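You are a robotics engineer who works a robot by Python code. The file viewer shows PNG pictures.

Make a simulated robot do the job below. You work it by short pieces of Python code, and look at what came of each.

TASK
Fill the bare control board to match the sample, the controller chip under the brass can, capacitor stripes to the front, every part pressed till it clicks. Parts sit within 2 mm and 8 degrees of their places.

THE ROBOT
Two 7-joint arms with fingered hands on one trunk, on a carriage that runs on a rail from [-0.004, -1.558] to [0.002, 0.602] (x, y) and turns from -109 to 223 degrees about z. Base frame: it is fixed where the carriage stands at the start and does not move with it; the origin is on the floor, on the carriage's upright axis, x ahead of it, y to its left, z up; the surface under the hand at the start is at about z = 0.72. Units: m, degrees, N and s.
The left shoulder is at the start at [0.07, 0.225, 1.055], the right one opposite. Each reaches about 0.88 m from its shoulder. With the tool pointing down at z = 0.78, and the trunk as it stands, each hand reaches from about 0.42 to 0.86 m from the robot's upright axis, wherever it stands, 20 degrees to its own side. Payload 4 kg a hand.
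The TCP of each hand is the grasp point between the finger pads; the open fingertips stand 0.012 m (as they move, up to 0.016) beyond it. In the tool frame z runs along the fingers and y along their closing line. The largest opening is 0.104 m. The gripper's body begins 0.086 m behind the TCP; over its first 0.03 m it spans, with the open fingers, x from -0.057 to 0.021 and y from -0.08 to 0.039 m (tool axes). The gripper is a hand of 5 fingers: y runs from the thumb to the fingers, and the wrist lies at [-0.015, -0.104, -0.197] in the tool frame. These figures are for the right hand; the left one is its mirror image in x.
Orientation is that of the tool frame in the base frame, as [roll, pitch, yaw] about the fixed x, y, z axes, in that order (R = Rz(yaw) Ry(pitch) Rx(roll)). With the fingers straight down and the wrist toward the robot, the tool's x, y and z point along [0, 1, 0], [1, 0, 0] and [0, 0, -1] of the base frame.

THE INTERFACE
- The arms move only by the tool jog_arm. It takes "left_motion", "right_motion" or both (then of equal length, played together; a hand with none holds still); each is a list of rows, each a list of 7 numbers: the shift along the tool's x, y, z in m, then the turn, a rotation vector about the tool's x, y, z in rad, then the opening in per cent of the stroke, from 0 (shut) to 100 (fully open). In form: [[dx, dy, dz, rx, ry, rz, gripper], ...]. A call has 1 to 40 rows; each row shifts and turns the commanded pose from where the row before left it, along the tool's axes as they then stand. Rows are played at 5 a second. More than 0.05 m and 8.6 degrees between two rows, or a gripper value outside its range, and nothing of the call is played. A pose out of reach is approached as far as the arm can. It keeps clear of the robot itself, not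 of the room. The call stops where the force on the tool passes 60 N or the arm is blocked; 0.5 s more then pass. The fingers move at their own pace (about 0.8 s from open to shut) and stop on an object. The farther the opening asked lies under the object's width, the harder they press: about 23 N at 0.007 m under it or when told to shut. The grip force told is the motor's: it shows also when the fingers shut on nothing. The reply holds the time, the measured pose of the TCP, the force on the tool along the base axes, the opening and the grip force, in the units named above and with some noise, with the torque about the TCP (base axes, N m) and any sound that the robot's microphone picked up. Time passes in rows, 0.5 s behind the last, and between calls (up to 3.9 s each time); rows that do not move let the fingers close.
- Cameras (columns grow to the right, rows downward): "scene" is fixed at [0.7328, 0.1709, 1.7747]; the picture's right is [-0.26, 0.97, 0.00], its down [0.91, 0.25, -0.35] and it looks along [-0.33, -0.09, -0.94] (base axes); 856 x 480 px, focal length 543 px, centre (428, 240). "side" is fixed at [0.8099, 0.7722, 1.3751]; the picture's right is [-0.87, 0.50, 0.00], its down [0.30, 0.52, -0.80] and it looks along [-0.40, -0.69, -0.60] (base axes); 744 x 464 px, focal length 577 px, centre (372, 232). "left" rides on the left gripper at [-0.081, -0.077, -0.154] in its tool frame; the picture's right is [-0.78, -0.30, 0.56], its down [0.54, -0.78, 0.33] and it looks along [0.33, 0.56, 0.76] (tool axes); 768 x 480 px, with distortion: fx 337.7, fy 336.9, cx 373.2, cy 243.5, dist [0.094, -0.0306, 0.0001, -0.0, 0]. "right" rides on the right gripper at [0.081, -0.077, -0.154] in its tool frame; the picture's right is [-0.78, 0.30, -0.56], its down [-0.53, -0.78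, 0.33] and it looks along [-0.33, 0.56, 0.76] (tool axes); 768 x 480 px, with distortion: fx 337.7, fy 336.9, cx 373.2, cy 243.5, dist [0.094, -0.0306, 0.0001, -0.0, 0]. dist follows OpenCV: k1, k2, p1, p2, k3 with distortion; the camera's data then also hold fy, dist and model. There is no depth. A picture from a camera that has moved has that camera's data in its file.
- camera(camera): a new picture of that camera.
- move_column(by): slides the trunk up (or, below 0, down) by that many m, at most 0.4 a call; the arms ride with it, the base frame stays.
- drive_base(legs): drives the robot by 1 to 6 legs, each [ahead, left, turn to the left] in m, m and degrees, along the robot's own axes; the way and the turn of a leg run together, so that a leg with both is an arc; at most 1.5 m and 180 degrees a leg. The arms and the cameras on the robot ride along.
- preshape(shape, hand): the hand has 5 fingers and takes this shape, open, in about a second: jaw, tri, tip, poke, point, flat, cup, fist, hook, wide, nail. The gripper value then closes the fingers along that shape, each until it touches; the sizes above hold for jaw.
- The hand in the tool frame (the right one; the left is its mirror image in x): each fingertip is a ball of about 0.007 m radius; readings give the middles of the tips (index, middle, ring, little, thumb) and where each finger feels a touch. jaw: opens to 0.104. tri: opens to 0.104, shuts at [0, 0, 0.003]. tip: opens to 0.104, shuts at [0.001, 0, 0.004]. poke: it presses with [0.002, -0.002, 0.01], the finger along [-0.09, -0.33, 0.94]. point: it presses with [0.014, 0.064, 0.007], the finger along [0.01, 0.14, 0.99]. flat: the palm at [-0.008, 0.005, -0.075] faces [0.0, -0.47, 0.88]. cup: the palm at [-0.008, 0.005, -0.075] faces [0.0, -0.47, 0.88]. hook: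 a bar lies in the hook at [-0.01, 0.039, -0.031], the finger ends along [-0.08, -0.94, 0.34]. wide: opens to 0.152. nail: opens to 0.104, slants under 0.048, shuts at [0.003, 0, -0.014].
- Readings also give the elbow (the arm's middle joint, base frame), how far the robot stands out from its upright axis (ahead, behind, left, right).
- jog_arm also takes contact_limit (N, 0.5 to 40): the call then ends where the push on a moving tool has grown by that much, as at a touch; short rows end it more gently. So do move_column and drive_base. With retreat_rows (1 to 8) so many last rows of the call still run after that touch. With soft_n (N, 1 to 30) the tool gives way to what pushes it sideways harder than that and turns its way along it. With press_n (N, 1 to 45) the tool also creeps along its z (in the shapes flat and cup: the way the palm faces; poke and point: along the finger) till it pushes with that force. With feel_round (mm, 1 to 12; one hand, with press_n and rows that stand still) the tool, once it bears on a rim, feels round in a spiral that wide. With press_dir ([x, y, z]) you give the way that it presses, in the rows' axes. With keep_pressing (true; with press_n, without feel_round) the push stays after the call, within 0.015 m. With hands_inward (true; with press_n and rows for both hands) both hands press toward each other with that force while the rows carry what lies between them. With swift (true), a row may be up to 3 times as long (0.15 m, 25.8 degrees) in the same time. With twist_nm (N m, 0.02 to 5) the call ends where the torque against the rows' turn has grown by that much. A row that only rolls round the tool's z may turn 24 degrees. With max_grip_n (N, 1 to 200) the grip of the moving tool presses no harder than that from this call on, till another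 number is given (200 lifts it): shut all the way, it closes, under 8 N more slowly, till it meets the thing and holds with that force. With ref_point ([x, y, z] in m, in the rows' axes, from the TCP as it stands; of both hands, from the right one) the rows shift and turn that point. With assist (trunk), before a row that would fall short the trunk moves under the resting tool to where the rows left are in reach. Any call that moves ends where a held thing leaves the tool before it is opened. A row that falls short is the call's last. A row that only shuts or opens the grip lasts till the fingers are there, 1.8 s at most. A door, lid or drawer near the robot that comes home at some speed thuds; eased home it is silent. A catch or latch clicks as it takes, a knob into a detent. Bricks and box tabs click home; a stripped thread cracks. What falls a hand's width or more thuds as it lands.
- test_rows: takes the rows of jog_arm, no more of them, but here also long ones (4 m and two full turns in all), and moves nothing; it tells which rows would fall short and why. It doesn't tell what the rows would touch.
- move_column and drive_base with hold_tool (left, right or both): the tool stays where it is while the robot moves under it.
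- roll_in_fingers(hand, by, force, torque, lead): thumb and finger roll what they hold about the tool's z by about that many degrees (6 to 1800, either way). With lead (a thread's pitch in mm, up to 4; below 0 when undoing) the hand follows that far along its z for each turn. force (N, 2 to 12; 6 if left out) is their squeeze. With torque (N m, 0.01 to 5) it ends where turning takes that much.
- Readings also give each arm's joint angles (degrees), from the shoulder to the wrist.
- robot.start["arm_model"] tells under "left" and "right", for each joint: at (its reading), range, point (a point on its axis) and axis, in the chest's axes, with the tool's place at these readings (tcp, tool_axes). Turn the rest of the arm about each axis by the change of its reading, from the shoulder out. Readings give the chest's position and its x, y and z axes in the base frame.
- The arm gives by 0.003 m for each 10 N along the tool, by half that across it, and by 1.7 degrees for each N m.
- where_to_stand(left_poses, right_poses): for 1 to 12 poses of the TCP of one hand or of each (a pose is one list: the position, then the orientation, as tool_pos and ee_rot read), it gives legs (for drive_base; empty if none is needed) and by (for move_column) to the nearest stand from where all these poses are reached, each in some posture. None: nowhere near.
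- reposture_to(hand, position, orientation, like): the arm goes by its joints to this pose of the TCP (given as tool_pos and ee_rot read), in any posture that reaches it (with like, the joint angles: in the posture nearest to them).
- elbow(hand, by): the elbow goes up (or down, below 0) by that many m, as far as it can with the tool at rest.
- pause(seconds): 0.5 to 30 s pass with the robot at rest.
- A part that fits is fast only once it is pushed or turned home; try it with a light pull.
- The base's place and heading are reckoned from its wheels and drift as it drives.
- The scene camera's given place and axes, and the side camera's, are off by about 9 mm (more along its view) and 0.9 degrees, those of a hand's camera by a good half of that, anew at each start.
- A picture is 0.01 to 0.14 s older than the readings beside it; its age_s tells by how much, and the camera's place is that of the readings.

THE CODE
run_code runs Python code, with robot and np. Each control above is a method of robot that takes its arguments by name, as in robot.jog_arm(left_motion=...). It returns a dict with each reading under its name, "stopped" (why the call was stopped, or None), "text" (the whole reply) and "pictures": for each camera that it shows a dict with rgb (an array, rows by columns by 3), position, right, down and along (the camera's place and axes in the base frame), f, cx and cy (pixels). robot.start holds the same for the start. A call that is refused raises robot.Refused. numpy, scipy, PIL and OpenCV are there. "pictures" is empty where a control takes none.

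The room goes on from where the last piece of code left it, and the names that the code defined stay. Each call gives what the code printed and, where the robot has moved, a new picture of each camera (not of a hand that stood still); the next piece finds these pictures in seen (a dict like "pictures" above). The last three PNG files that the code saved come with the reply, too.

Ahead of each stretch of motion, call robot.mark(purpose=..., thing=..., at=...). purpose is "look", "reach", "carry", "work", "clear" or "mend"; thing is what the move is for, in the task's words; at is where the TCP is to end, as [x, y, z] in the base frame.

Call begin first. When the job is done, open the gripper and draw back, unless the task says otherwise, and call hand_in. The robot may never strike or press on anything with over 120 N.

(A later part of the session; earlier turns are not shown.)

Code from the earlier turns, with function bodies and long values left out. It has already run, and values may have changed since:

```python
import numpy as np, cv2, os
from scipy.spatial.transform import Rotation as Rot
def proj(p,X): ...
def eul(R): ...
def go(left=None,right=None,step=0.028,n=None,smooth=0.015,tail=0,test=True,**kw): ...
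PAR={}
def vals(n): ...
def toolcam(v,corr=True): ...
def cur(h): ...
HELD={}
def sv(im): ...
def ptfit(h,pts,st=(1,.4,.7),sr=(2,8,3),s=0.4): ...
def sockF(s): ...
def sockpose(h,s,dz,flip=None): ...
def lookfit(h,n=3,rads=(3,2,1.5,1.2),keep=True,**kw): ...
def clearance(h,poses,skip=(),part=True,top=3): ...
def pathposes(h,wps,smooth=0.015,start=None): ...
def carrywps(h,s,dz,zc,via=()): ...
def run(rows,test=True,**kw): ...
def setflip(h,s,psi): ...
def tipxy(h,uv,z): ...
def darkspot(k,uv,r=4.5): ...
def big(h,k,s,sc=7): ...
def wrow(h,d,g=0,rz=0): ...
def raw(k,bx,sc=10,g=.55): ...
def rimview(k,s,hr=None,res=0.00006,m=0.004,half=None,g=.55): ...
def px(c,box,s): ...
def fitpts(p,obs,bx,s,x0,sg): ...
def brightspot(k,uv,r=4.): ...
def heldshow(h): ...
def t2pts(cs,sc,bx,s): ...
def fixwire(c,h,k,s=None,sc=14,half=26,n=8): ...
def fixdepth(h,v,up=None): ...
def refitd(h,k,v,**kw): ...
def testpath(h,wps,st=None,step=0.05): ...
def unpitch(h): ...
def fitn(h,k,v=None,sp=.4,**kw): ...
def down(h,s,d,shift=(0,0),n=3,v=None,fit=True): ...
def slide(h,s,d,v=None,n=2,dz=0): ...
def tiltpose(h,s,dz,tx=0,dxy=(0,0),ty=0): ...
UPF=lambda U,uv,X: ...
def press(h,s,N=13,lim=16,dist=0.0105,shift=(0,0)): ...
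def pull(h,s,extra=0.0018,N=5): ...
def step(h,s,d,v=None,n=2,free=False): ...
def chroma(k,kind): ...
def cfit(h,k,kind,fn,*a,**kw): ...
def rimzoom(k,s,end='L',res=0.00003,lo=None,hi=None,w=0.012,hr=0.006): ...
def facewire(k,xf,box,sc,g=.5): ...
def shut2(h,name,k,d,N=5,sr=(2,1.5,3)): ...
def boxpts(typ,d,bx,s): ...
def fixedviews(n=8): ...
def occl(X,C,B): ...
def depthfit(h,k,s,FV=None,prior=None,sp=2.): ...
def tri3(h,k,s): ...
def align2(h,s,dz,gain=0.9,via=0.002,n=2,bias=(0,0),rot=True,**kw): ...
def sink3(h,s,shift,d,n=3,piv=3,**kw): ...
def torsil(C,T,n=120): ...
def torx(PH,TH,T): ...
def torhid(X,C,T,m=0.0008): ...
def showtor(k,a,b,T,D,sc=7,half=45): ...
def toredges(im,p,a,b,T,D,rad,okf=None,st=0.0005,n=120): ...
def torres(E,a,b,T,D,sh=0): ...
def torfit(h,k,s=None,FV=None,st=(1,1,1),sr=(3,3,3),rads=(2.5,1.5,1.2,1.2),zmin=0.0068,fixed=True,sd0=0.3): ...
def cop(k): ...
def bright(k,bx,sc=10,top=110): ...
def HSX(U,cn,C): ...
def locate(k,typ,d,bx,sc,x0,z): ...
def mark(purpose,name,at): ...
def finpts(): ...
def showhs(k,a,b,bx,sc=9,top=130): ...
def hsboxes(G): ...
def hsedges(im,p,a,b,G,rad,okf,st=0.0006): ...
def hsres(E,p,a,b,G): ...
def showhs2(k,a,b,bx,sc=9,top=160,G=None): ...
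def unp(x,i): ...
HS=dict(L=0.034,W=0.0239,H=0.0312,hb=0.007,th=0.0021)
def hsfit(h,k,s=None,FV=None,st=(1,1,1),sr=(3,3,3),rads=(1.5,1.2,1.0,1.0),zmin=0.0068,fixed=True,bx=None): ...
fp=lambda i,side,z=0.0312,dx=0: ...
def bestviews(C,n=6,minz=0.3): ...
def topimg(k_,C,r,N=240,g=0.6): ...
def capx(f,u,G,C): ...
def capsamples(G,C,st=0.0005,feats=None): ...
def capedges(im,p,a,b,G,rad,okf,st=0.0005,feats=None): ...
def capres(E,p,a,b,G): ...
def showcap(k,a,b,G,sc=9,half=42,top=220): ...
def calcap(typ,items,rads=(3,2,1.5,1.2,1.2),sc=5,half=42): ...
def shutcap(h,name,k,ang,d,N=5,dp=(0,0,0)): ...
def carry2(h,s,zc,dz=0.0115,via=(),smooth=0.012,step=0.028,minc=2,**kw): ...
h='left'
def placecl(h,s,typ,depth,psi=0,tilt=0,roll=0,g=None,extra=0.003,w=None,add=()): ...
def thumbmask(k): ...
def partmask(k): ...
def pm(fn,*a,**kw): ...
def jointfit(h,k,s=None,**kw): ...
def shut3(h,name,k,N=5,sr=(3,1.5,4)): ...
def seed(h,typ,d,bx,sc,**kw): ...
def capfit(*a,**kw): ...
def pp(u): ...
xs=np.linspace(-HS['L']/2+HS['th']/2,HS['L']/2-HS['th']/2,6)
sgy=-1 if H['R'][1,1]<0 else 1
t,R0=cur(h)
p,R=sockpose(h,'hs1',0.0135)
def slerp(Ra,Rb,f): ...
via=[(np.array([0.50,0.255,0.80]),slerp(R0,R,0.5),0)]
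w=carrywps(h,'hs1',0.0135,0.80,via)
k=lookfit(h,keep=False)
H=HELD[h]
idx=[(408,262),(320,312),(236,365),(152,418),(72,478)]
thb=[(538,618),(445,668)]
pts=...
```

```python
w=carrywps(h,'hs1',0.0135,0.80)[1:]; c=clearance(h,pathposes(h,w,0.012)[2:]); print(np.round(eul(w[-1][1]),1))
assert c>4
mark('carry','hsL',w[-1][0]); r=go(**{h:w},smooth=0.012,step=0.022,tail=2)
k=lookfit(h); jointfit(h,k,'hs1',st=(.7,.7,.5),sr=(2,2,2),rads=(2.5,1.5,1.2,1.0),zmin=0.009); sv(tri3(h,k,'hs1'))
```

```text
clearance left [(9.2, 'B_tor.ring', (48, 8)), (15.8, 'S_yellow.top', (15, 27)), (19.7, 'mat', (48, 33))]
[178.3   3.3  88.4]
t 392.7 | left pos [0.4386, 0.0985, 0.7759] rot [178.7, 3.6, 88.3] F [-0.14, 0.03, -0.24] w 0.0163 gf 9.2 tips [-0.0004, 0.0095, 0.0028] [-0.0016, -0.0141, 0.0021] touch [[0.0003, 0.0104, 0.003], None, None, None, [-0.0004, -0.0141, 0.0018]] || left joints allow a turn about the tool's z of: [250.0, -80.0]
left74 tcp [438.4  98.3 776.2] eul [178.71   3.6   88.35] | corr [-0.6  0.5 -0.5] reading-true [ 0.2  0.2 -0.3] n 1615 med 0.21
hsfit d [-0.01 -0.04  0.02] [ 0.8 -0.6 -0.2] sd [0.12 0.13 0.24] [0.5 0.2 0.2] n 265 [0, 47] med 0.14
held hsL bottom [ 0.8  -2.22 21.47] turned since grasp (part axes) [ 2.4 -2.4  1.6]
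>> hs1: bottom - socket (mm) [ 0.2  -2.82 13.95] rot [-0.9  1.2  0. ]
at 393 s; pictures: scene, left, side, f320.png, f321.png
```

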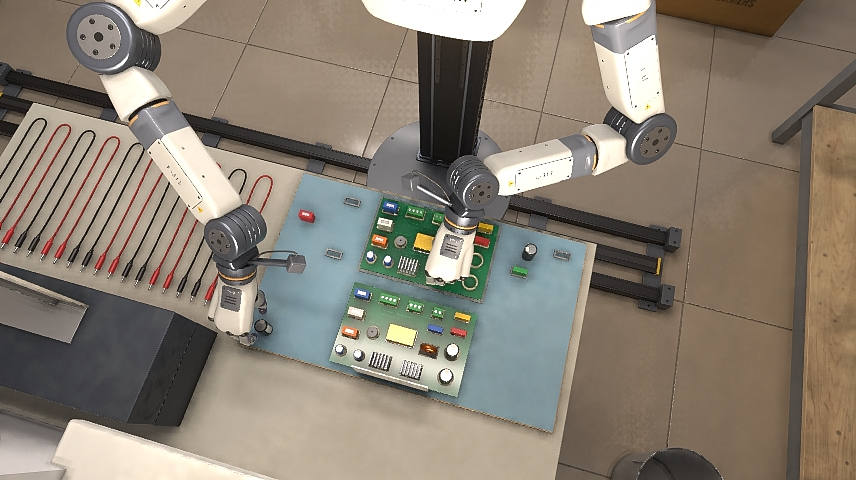

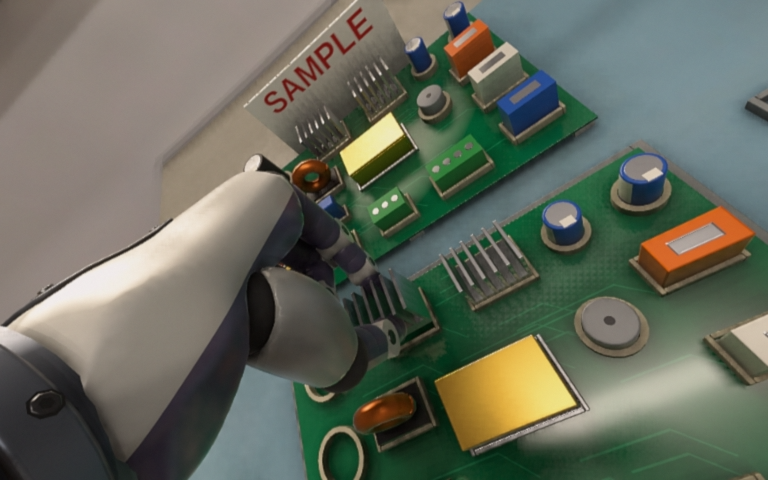

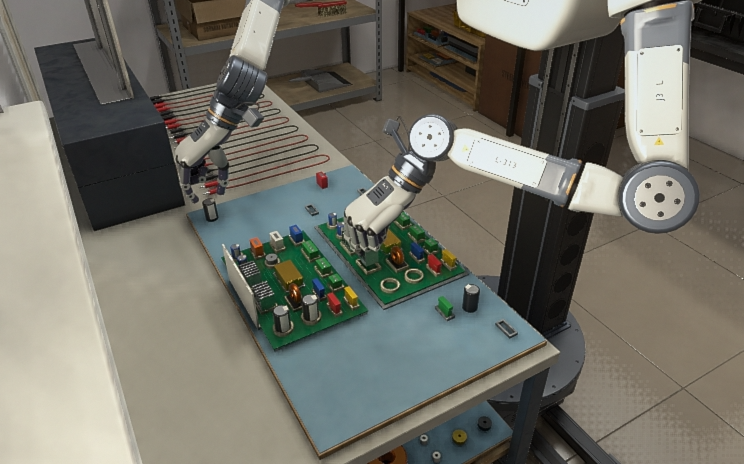

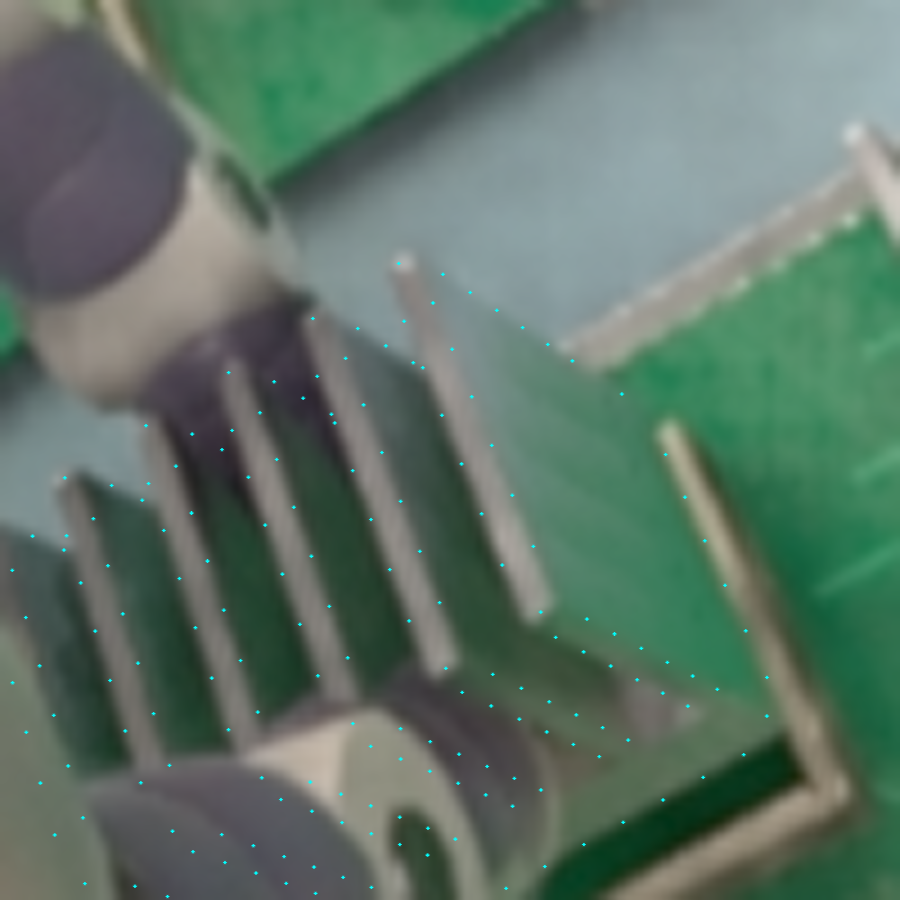

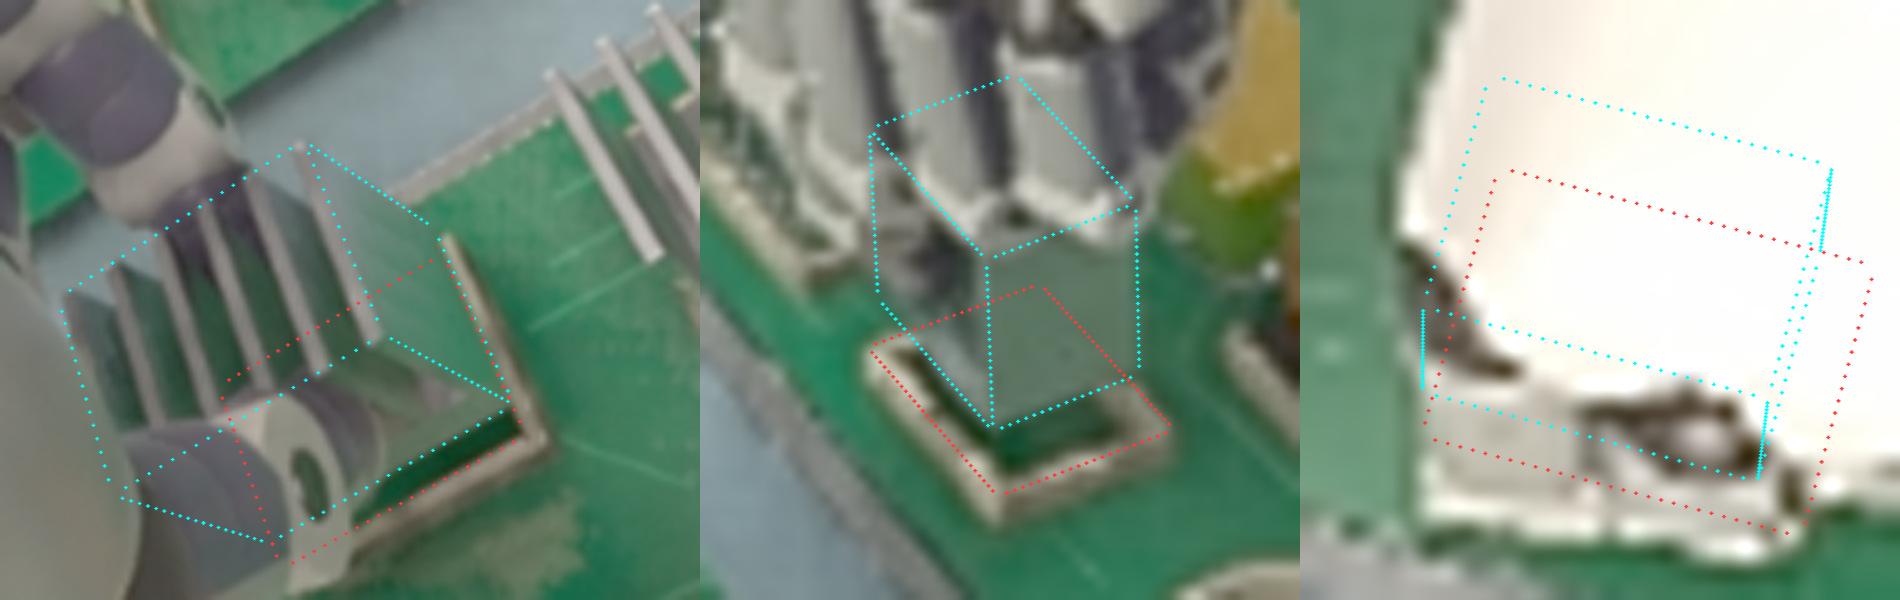

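```python
k=align2(h,'hs1',0.0073,st=(.4,.4,.4),sr=(1,1,1),zmin=0.009)
```

```text
t 393.6 | left pos [0.4384, 0.1015, 0.769] rot [177.4, 2.6, 88.3] F [0.22, 0.24, -0.13] w 0.0163 gf 10.0 tips [-0.0004, 0.0095, 0.0028] [-0.0016, -0.0141, 0.0021] touch [[-0.0003, 0.0104, 0.0028], None, None, None, [-0.0008, -0.0141, 0.0014]] || left joints allow a turn about the tool's z of: [260.0, -80.0]
left75 tcp [437.5 101.7 769.9] eul [177.4   2.7  88.3] | corr [ 0.4 -0.4 -0.7] reading-true [ 0.9 -0.2 -0.9] n 1580 med 0.22
hsfit d [-0.03 -0.08  0.01] [ 0.2 -0.2 -0.1] sd [0.17 0.19 0.26] [0.6 0.4 0.2] n 233 [0, 30] med 0.15
held hsL bottom [ 0.72 -2.36 21.47] turned since grasp (part axes) [ 2.6 -2.2  1.6]
>> hs1: bottom - socket (mm) [-0.42  0.8   7.67] rot [-0.2  0.   0.1]
at 394 s; pictures: scene, left, side, f322.png, f323.png
```

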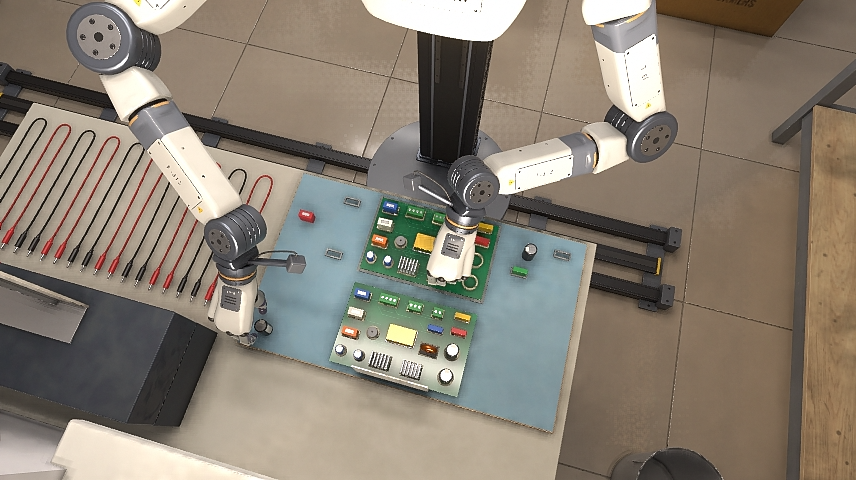

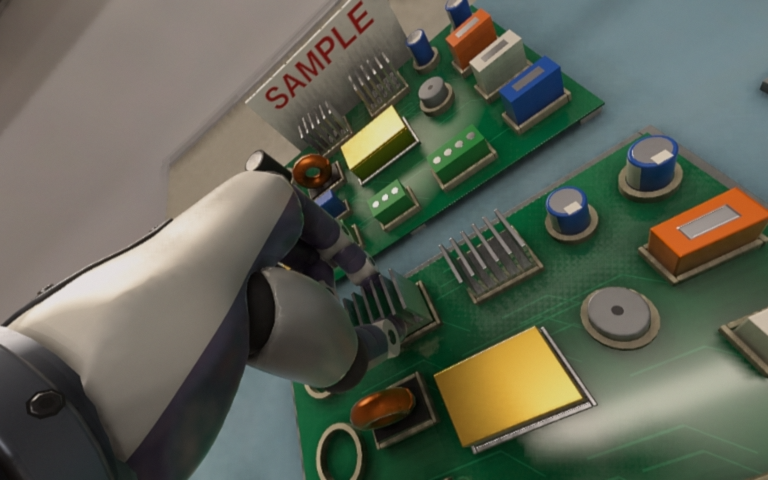

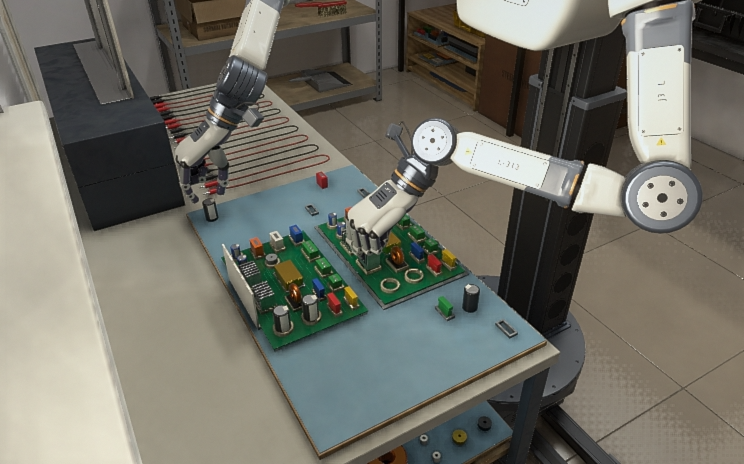

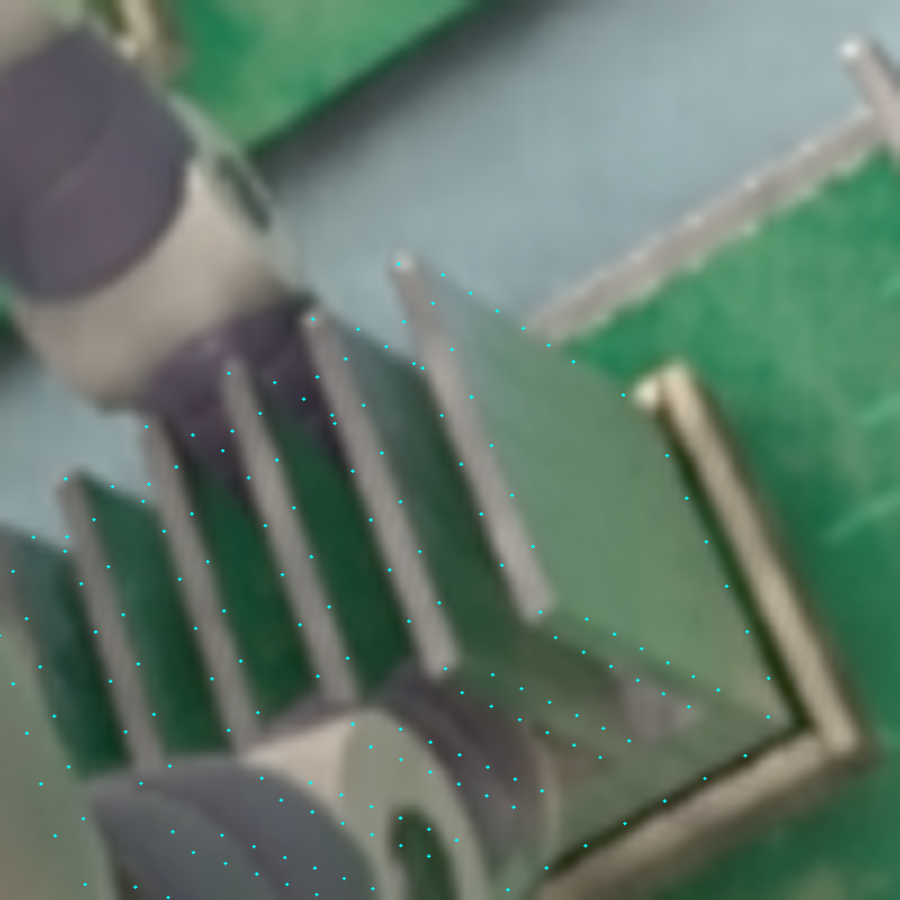

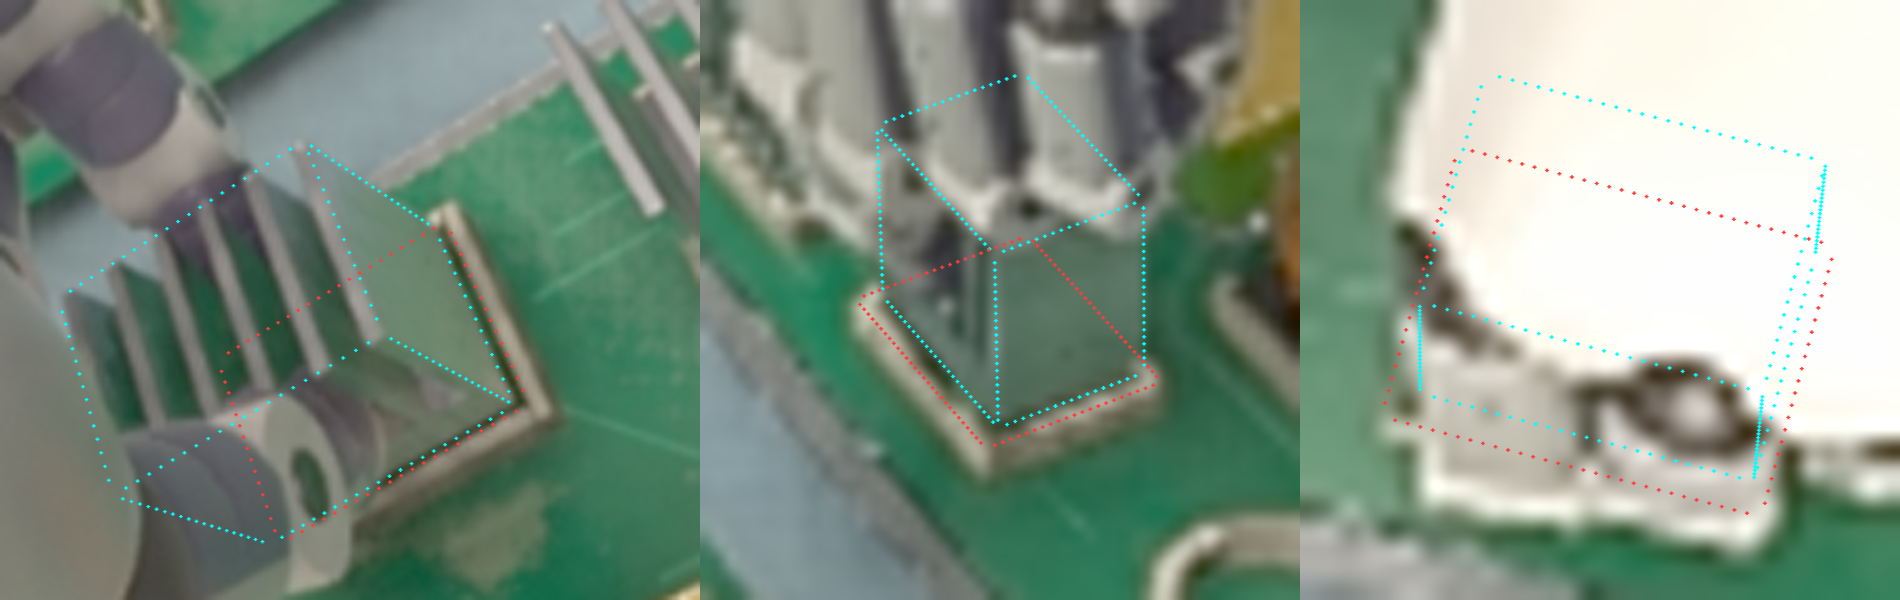

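```python
k=sink3(h,'hs1',(0.4,-0.5),4.0,st=(.4,.4,.4),sr=(1,1,1),zmin=0.009)
```

```text
t 395.1 | left pos [0.4389, 0.1011, 0.7685] rot [177.4, 2.6, 88.3] F [-0.26, 0.84, 1.11] w 0.0163 gf 10.6 tips [-0.0004, 0.0095, 0.0028] [-0.0016, -0.0141, 0.0021] touch [[0.0007, 0.0101, 0.0036], None, None, None, [-0.0011, -0.0131, 0.0017]] || left joints allow a turn about the tool's z of: [260.0, -80.0]
left76 tcp [437.8 101.  767.4] eul [177.36   2.72  88.31] | corr [ 0.3 -0.2  0.2] reading-true [1.1 0.1 1.1] n 1553 med 0.23
hsfit d [ 0.02  0.05 -0.03] [ 0.1 -0.5 -0.1] sd [0.17 0.19 0.26] [0.6 0.4 0.2] n 224 [0, 25] med 0.15
held hsL bottom [ 0.58 -2.34 21.44] turned since grasp (part axes) [ 2.6 -1.8  1.7]
>> hs1: bottom - socket (mm) [-0.08 -0.1   5.19] rot [-0.7  0.1  0.2]
at 395 s; pictures: scene, side, f324.png, f325.png
```

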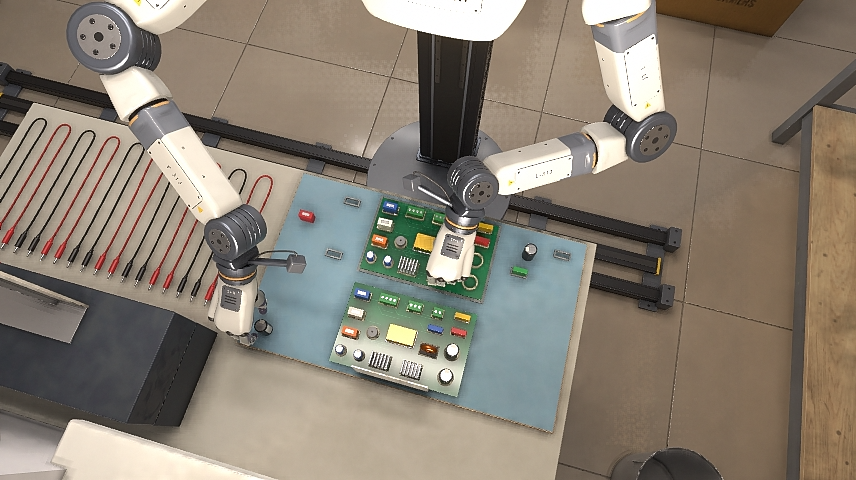

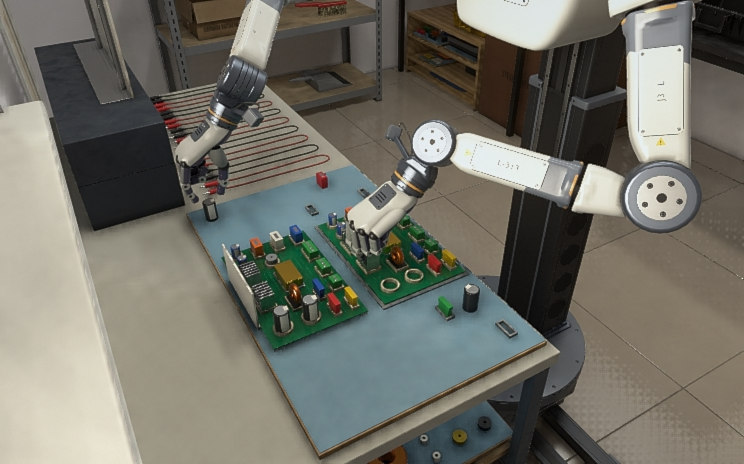

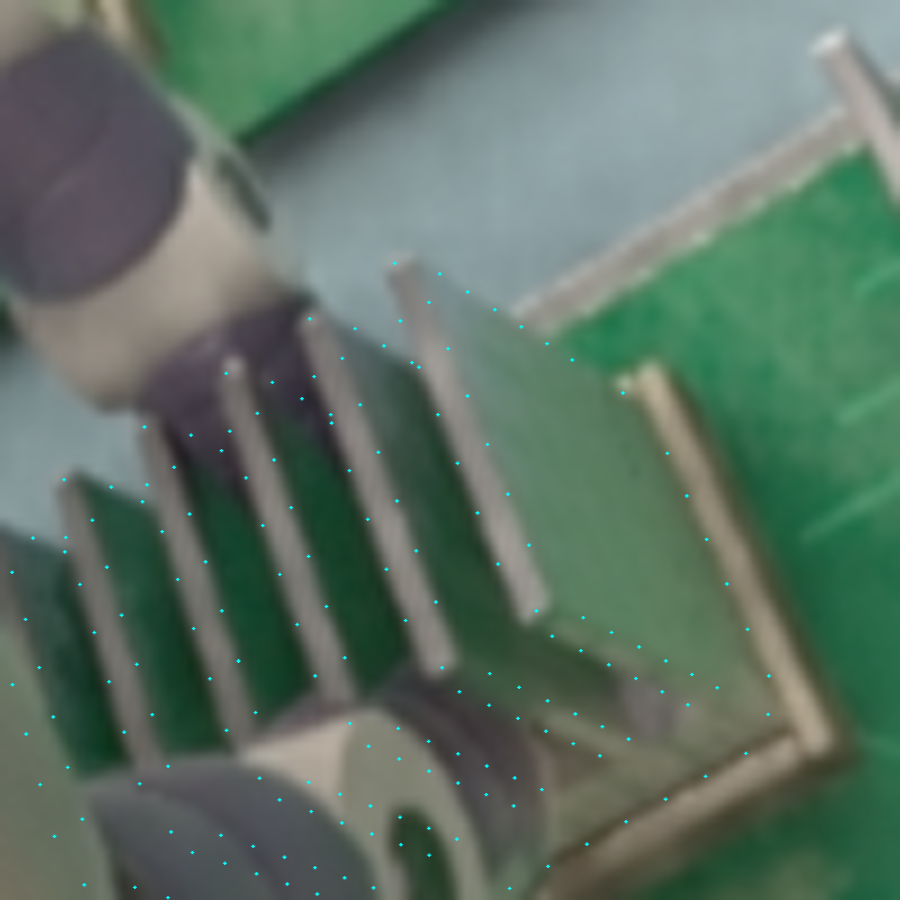

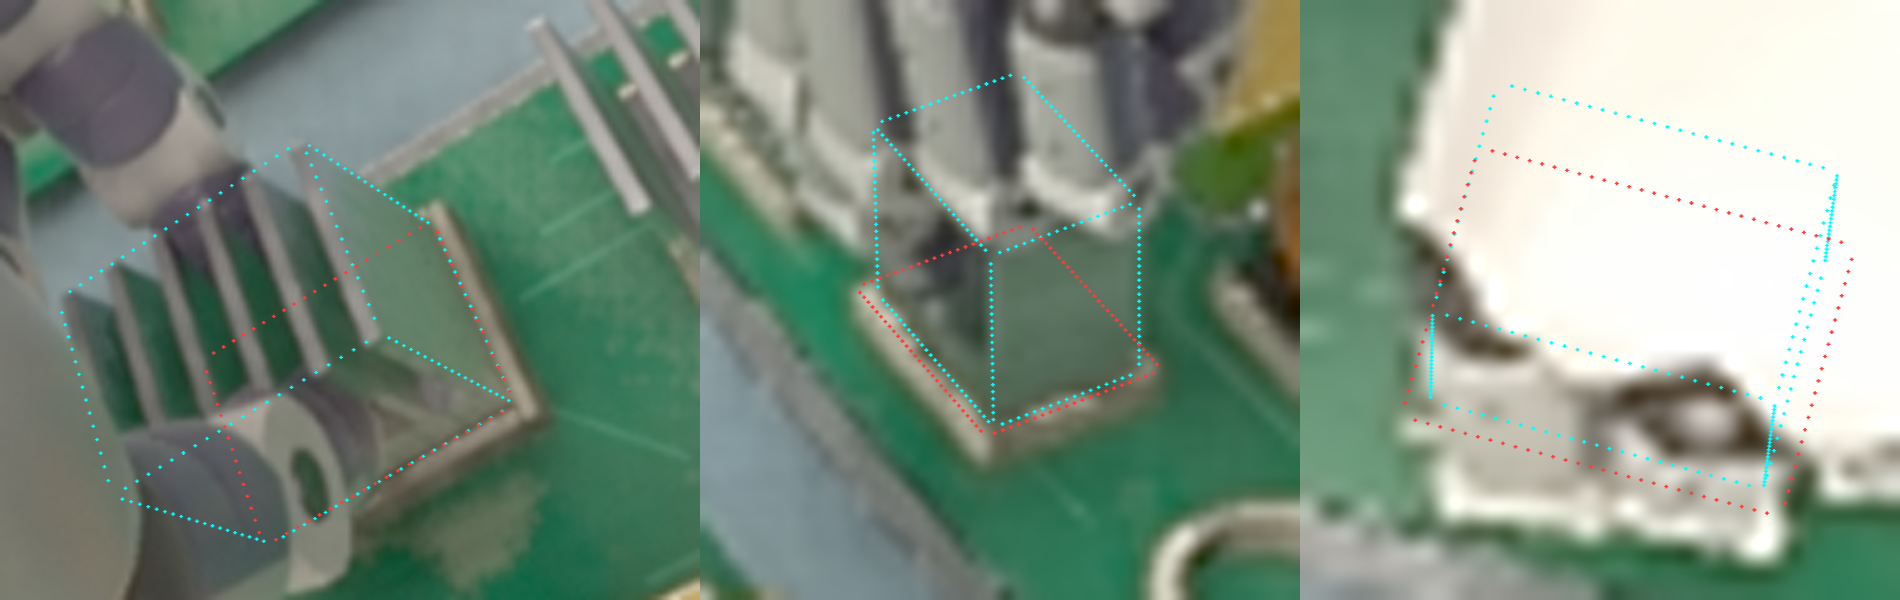

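```python
sv(np.hstack([bright('left75',np.array((400,275,445,345)),13,200),bright(k,np.array((400,275,445,345)),13,200)]))
FV=fixedviews(); g,p=FV['side']; u=proj(p,sockF('hs1')[:3][None]+[0,0,0.005])[0]; print(u)
b=np.array([u[0]-22,u[1]-18,u[0]+22,u[1]+14]).astype(int); im=g['f32'][b[1]:b[3],b[0]:b[2]]; sv(cv2.resize(np.clip(im*1.4,0,255),None,fx=20,fy=20,interpolation=cv2.INTER_CUBIC))
print({q:round(PAR[q]*1000,2) for q in PAR if q.startswith('hs') or 'rim' in q or q.startswith('z.')}, np.round(vals('B_hs1'),4))
```

```text
[368.13114664 263.37569539]
{'z.mat': np.float64(733.3), 'z.table': np.float64(720.83), 'z.board': np.float64(740.7), 'z.sample': np.float64(740.91), 'rim.h': np.float64(6.18), 'rim.t': np.float64(2.01), 'hs.L': np.float64(34.02), 'hs.H': np.float64(31.44), 'hs.gl': np.float64(0.73), 'hs.W': np.float64(23.92), 'hs.gw': np.float64(0.91), 'canrim.h': np.float64(4.02)} [0.4365 0.1007 0.7407 1.5691 0.034  0.0239 0.0314]
at 395 s; pictures: f326.png, f327.png
```

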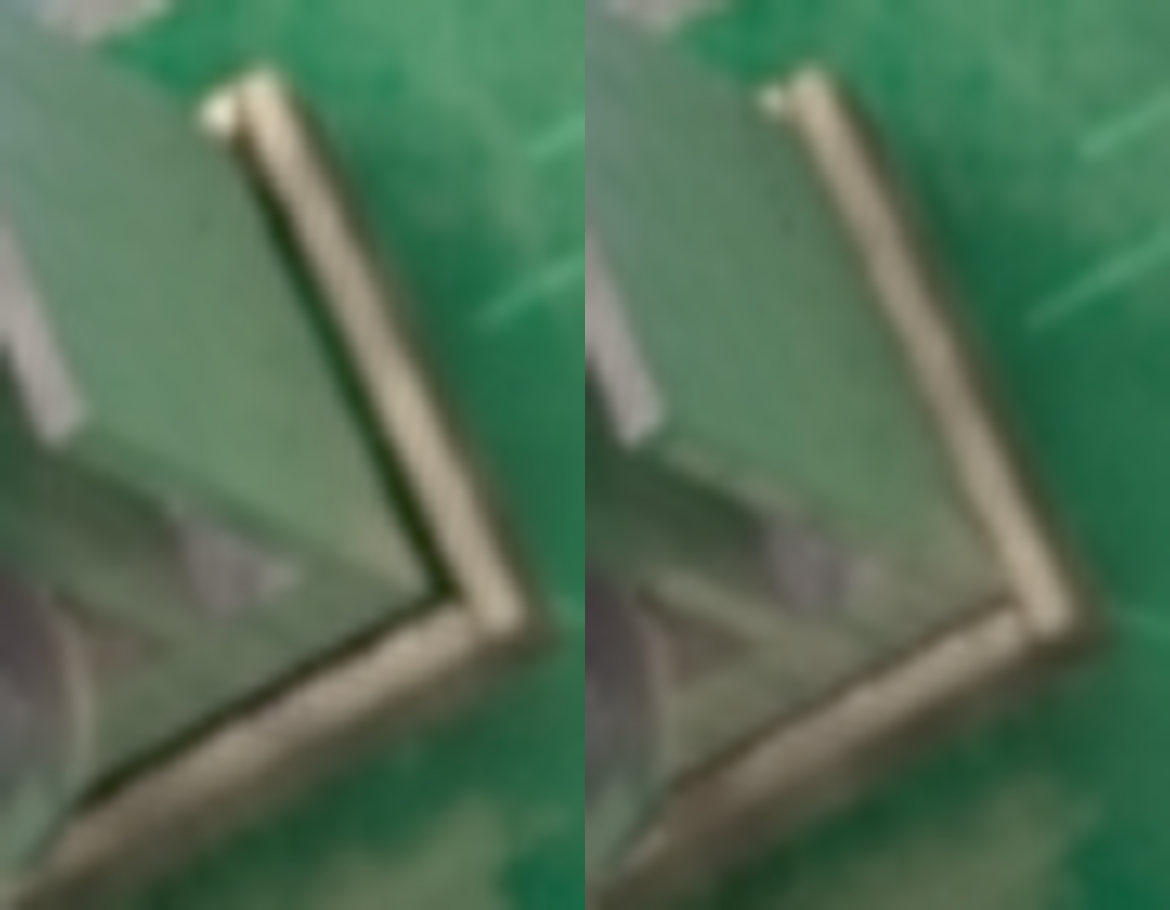

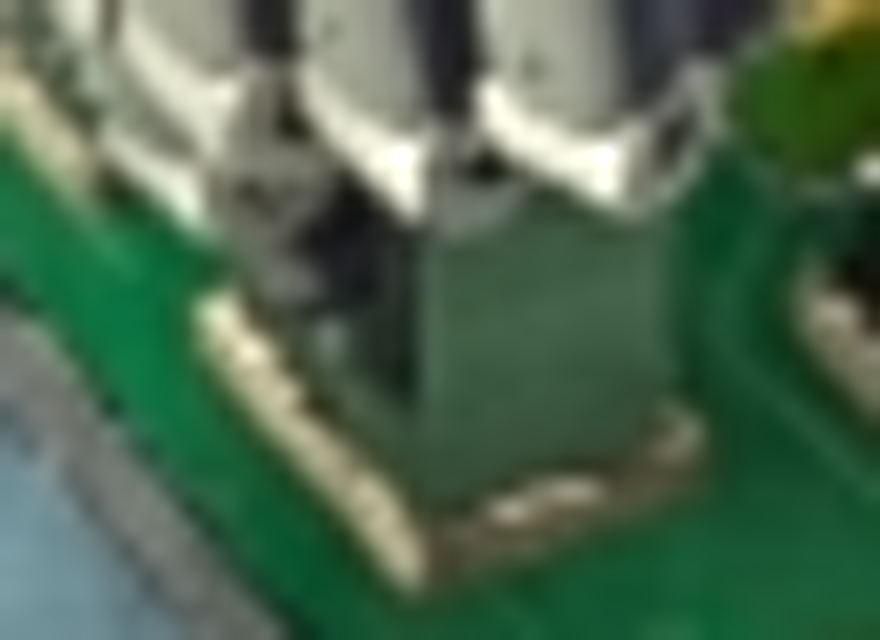

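```python
mark('work','hsL',cur(h)[0]+[0,0.0005,-0.002])
run({h:[wrow(h,(0,0.1,1.9)),wrow(h,(0.05,0.45,0)),wrow(h,(0,0,-1.2)),wrow(h,(0,0,-1.2))]+[[0]*7]*3},test=False)
k=lookfit(h,keep=False); jointfit(h,k,'hs1',st=(.4,.4,.4),sr=(1,1,1),zmin=0.009,rads=(2.5,1.5,1.2,1.2)); sv(tri3(h,k,'hs1'))
```

```text
t 396.6 | left pos [0.437, 0.1019, 0.7655] rot [177.4, 2.6, 88.3] F [0.27, -0.36, -0.07] w 0.0162 gf 10.5 tips [-0.0004, 0.0095, 0.0028] [-0.0016, -0.0141, 0.0021] touch [[0.0006, 0.0096, 0.0029], None, None, None, [-0.0007, -0.0131, 0.0024]] || left joints allow a turn about the tool's z of: [260.0, -80.0]
left77 tcp [437.3 101.9 765.4] eul [177.41   2.72  88.3 ] | corr [-0.9  0.4  0.3] reading-true [-0.3 -0.   0.1] n 1569 med 0.22
hsfit d [-0.15  0.12 -0.03] [ 0.1  0.2 -0.4] sd [0.18 0.19 0.27] [0.6 0.4 0.2] n 224 [0, 25] med 0.15
held hsL bottom [ 0.49 -2.26 21.41] turned since grasp (part axes) [ 2.8 -2.   2.2]
>> hs1: bottom - socket (mm) [-0.45  0.77  3.24] rot [-0.5  0.3  0.6]
at 397 s; pictures: scene, side, f328.png, f329.png
```

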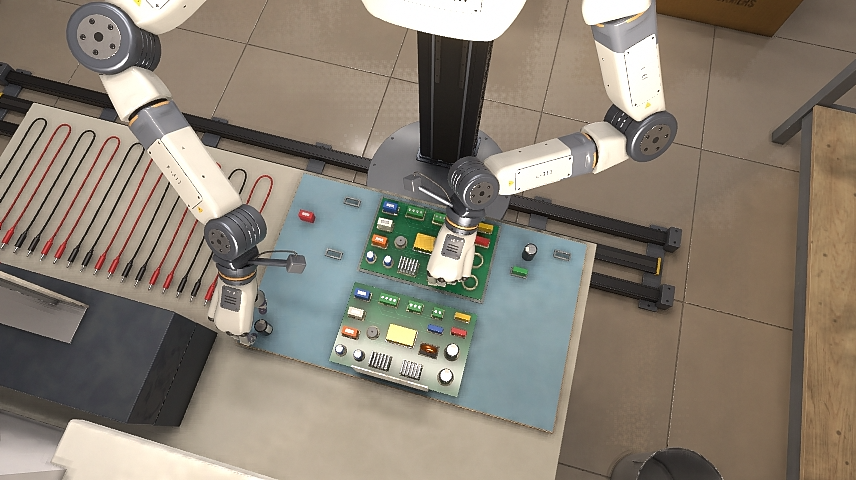

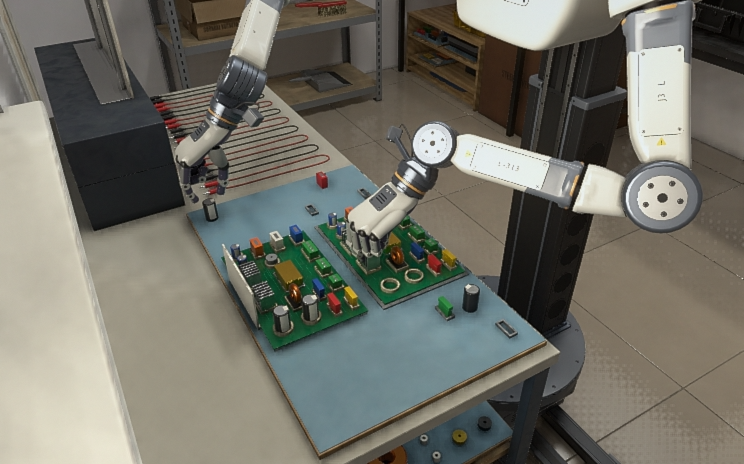

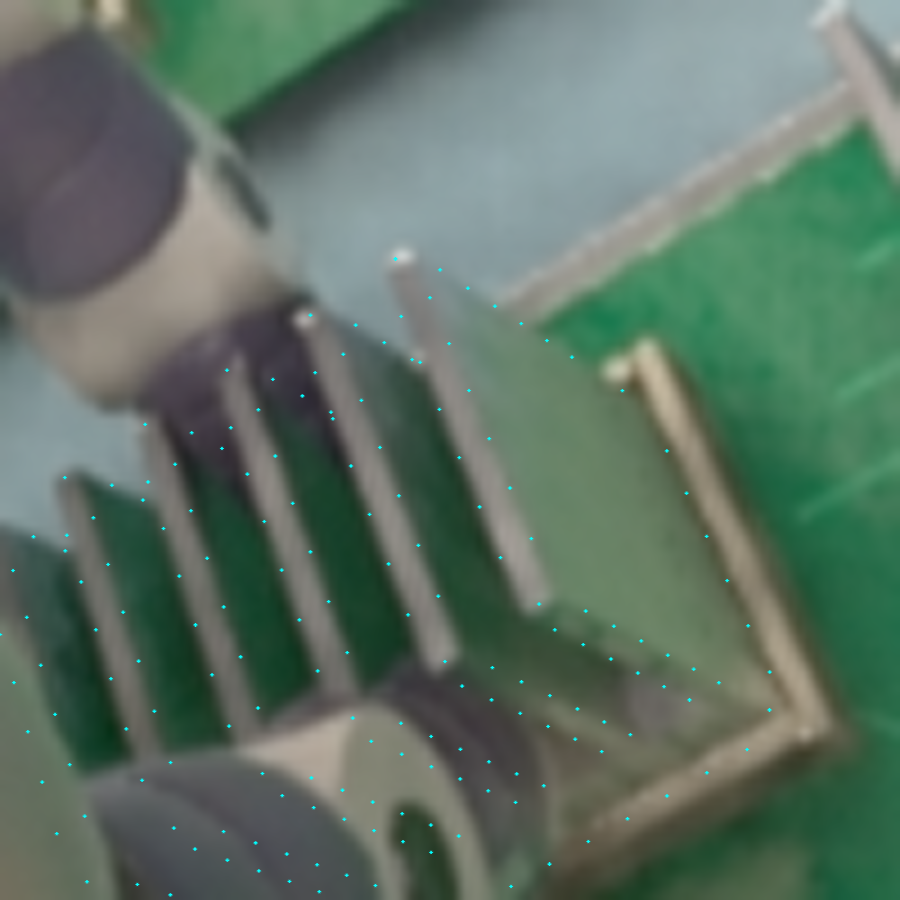

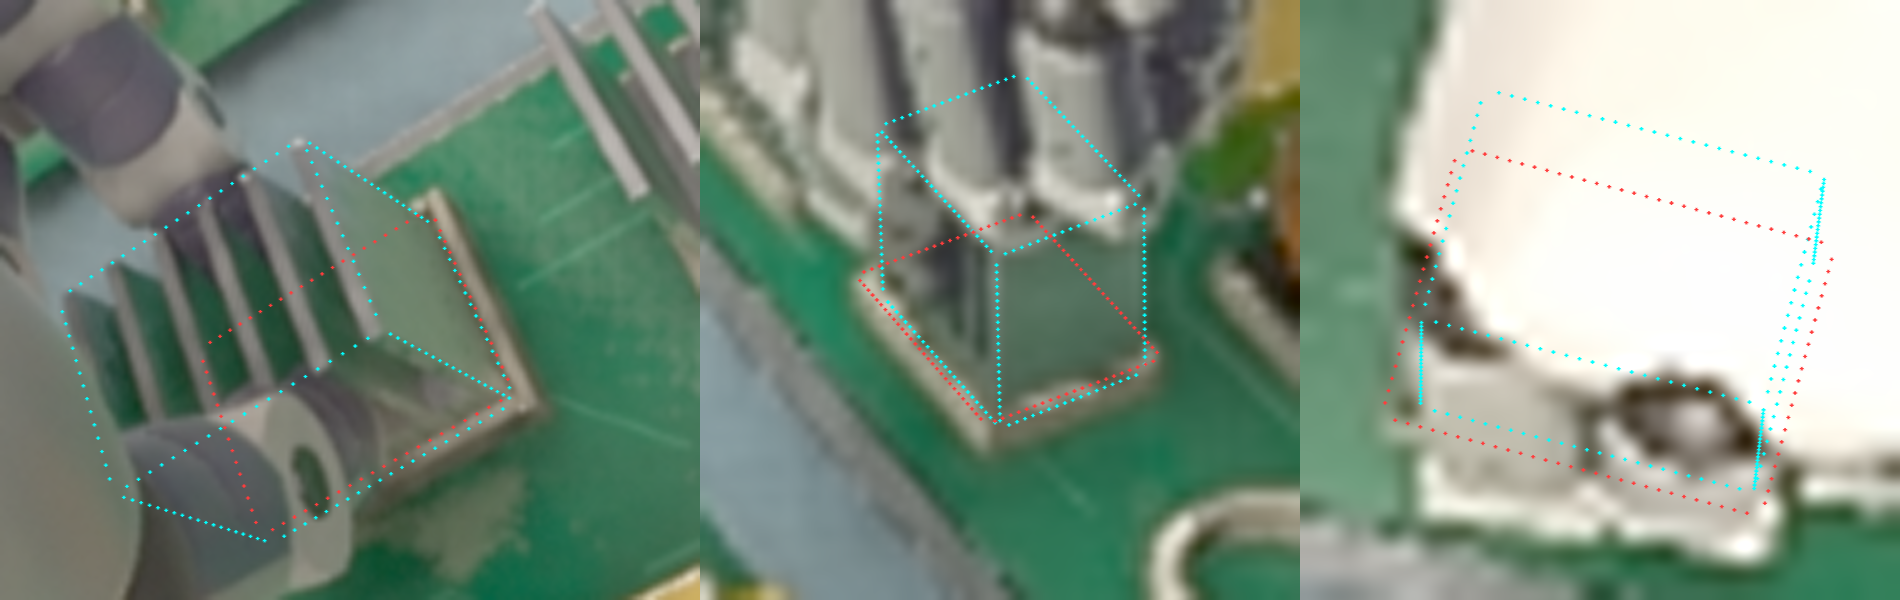

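```python
t,R=cur(h); clearance(h,[(t-[0,0,0.006],R,0.0163)],part=False,skip=['B_hs1']); clearance(h,[(t-[0,0,0.004],R,0.030)],part=False,skip=['B_hs1'])
r=press(h,'hs1',N=10,dist=0.009,lim=14,shift=(0.15,-0.15)); print(r['stopped'], [l for l in r['text'].split('\n') if 'heard' in l or 'sound' in l])
```

```text
clearance left [(4.7, 'B_tor.ring', (0, 8)), (13.2, 'B_tor', (0, 6)), (13.2, 'mat', (0, 6))]
clearance left [(-0.7, 'B_tor.ring', (0, 8)), (8.3, 'B_tor', (0, 6)), (12.3, 'B_can', (0, 8))]
t 398.3 | left pos [0.4389, 0.1015, 0.7611] rot [177.0, 2.7, 88.2] F [-2.3, 1.1, 12.3] w 0.0166 gf 9.6 tips [-0.0013, 0.0086, 0.0027] [-0.0016, -0.0141, 0.0021] touch [[0.0001, 0.0099, 0.0024], None, None, None, [-0.0012, -0.0153, 0.0006]] || left joints allow a turn about the tool's z of: [250.0, -90.0] || heard: snap
None ['heard: snap']
at 398 s; pictures: scene, left, side
```

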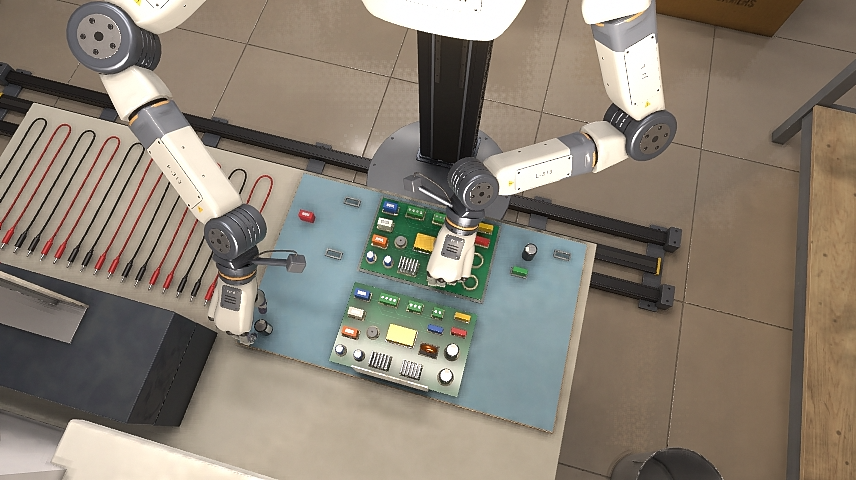

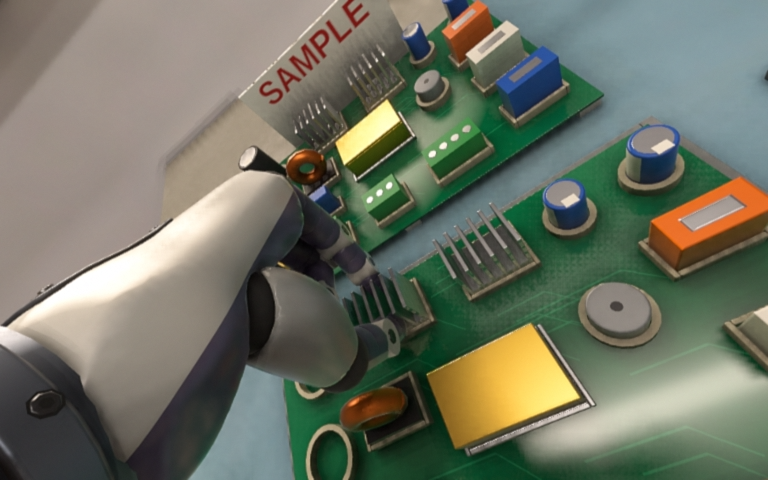

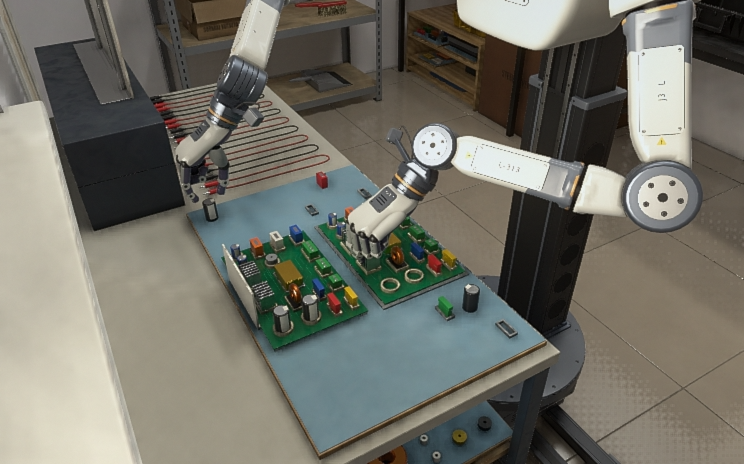

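```python
r=pull(h,'hs1',extra=0.0014,N=10)
k=lookfit(h,keep=False); H=HELD[h]; t,R=toolcam(k); H['p']=R.T@(sockF('hs1')[:3]-t); H['R']=R.T@Rot.from_euler('z',sockF('hs1')[3]).as_matrix()
jointfit(h,k,'hs1',st=(.4,.4,.7),sr=(1,1,1),zmin=0.009,rads=(2.5,1.5,1.2,1.2)); sv(tri3(h,k,'hs1'))
t,R=cur(h)
for w_ in (0.024,0.027,0.029,0.031): 
    for dx in (0,0.0015): print(w_,dx,end=' '); clearance(h,[(t+[dx,0,0],R,w_)],part=False,skip=['B_hs1'],top=2)
```

```text
t 399.4 | left pos [0.4385, 0.1018, 0.7616] rot [177.4, 2.7, 88.3] F [0.53, -2.62, 0.59] w 0.0162 gf 10.0 tips [-0.001, 0.0097, 0.0026] [-0.0016, -0.0141, 0.0021] touch [[0.0005, 0.0093, 0.0032], None, None, None, [-0.0003, -0.0135, 0.0015]] || left joints allow a turn about the tool's z of: [250.0, -80.0]
left78 tcp [437.4 101.6 762.7] eul [177.39   2.73  88.31] | corr [-0.5  0.6  0.2] reading-true [ 1.1  0.2 -1.1] n 1561 med 0.29
hsfit d [ 0.29 -0.13 -0.63] [ 0.1 -0.1 -0.5] sd [0.2  0.22 0.34] [0.6 0.4 0.2] n 224 [1, 21] med 0.17
held hsL bottom [ 0.36 -2.06 21.28] turned since grasp (part axes) [ 2.7 -2.4  2.1]
>> hs1: bottom - socket (mm) [-0.19  0.28  0.62] rot [-0.1  0.1  0.5]
0.024 0 clearance left [(1.8, 'B_tor.ring', (0, 8)), (11.6, 'B_tor', (0, 6))]
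0.024 0.0015 clearance left [(3.3, 'B_tor.ring', (0, 8)), (12.8, 'B_tor', (0, 6))]
0.027 0 clearance left [(0.7, 'B_tor.ring', (0, 8)), (10.4, 'B_tor', (0, 6))]
0.027 0.0015 clearance left [(2.1, 'B_tor.ring', (0, 8)), (11.5, 'B_tor', (0, 6))]
0.029 0 clearance left [(-0.1, 'B_tor.ring', (0, 8)), (9.6, 'B_tor', (0, 6))]
0.029 0.0015 clearance left [(1.3, 'B_tor.ring', (0, 8)), (10.7, 'B_tor', (0, 6))]
0.031 0 clearance left [(-0.9, 'B_tor.ring', (0, 8)), (8.9, 'B_tor', (0, 6))]
0.031 0.0015 clearance left [(0.5, 'B_tor.ring', (0, 8)), (10.0, 'B_tor', (0, 6))]
at 399 s; pictures: scene, side, f330.png, f331.png
```

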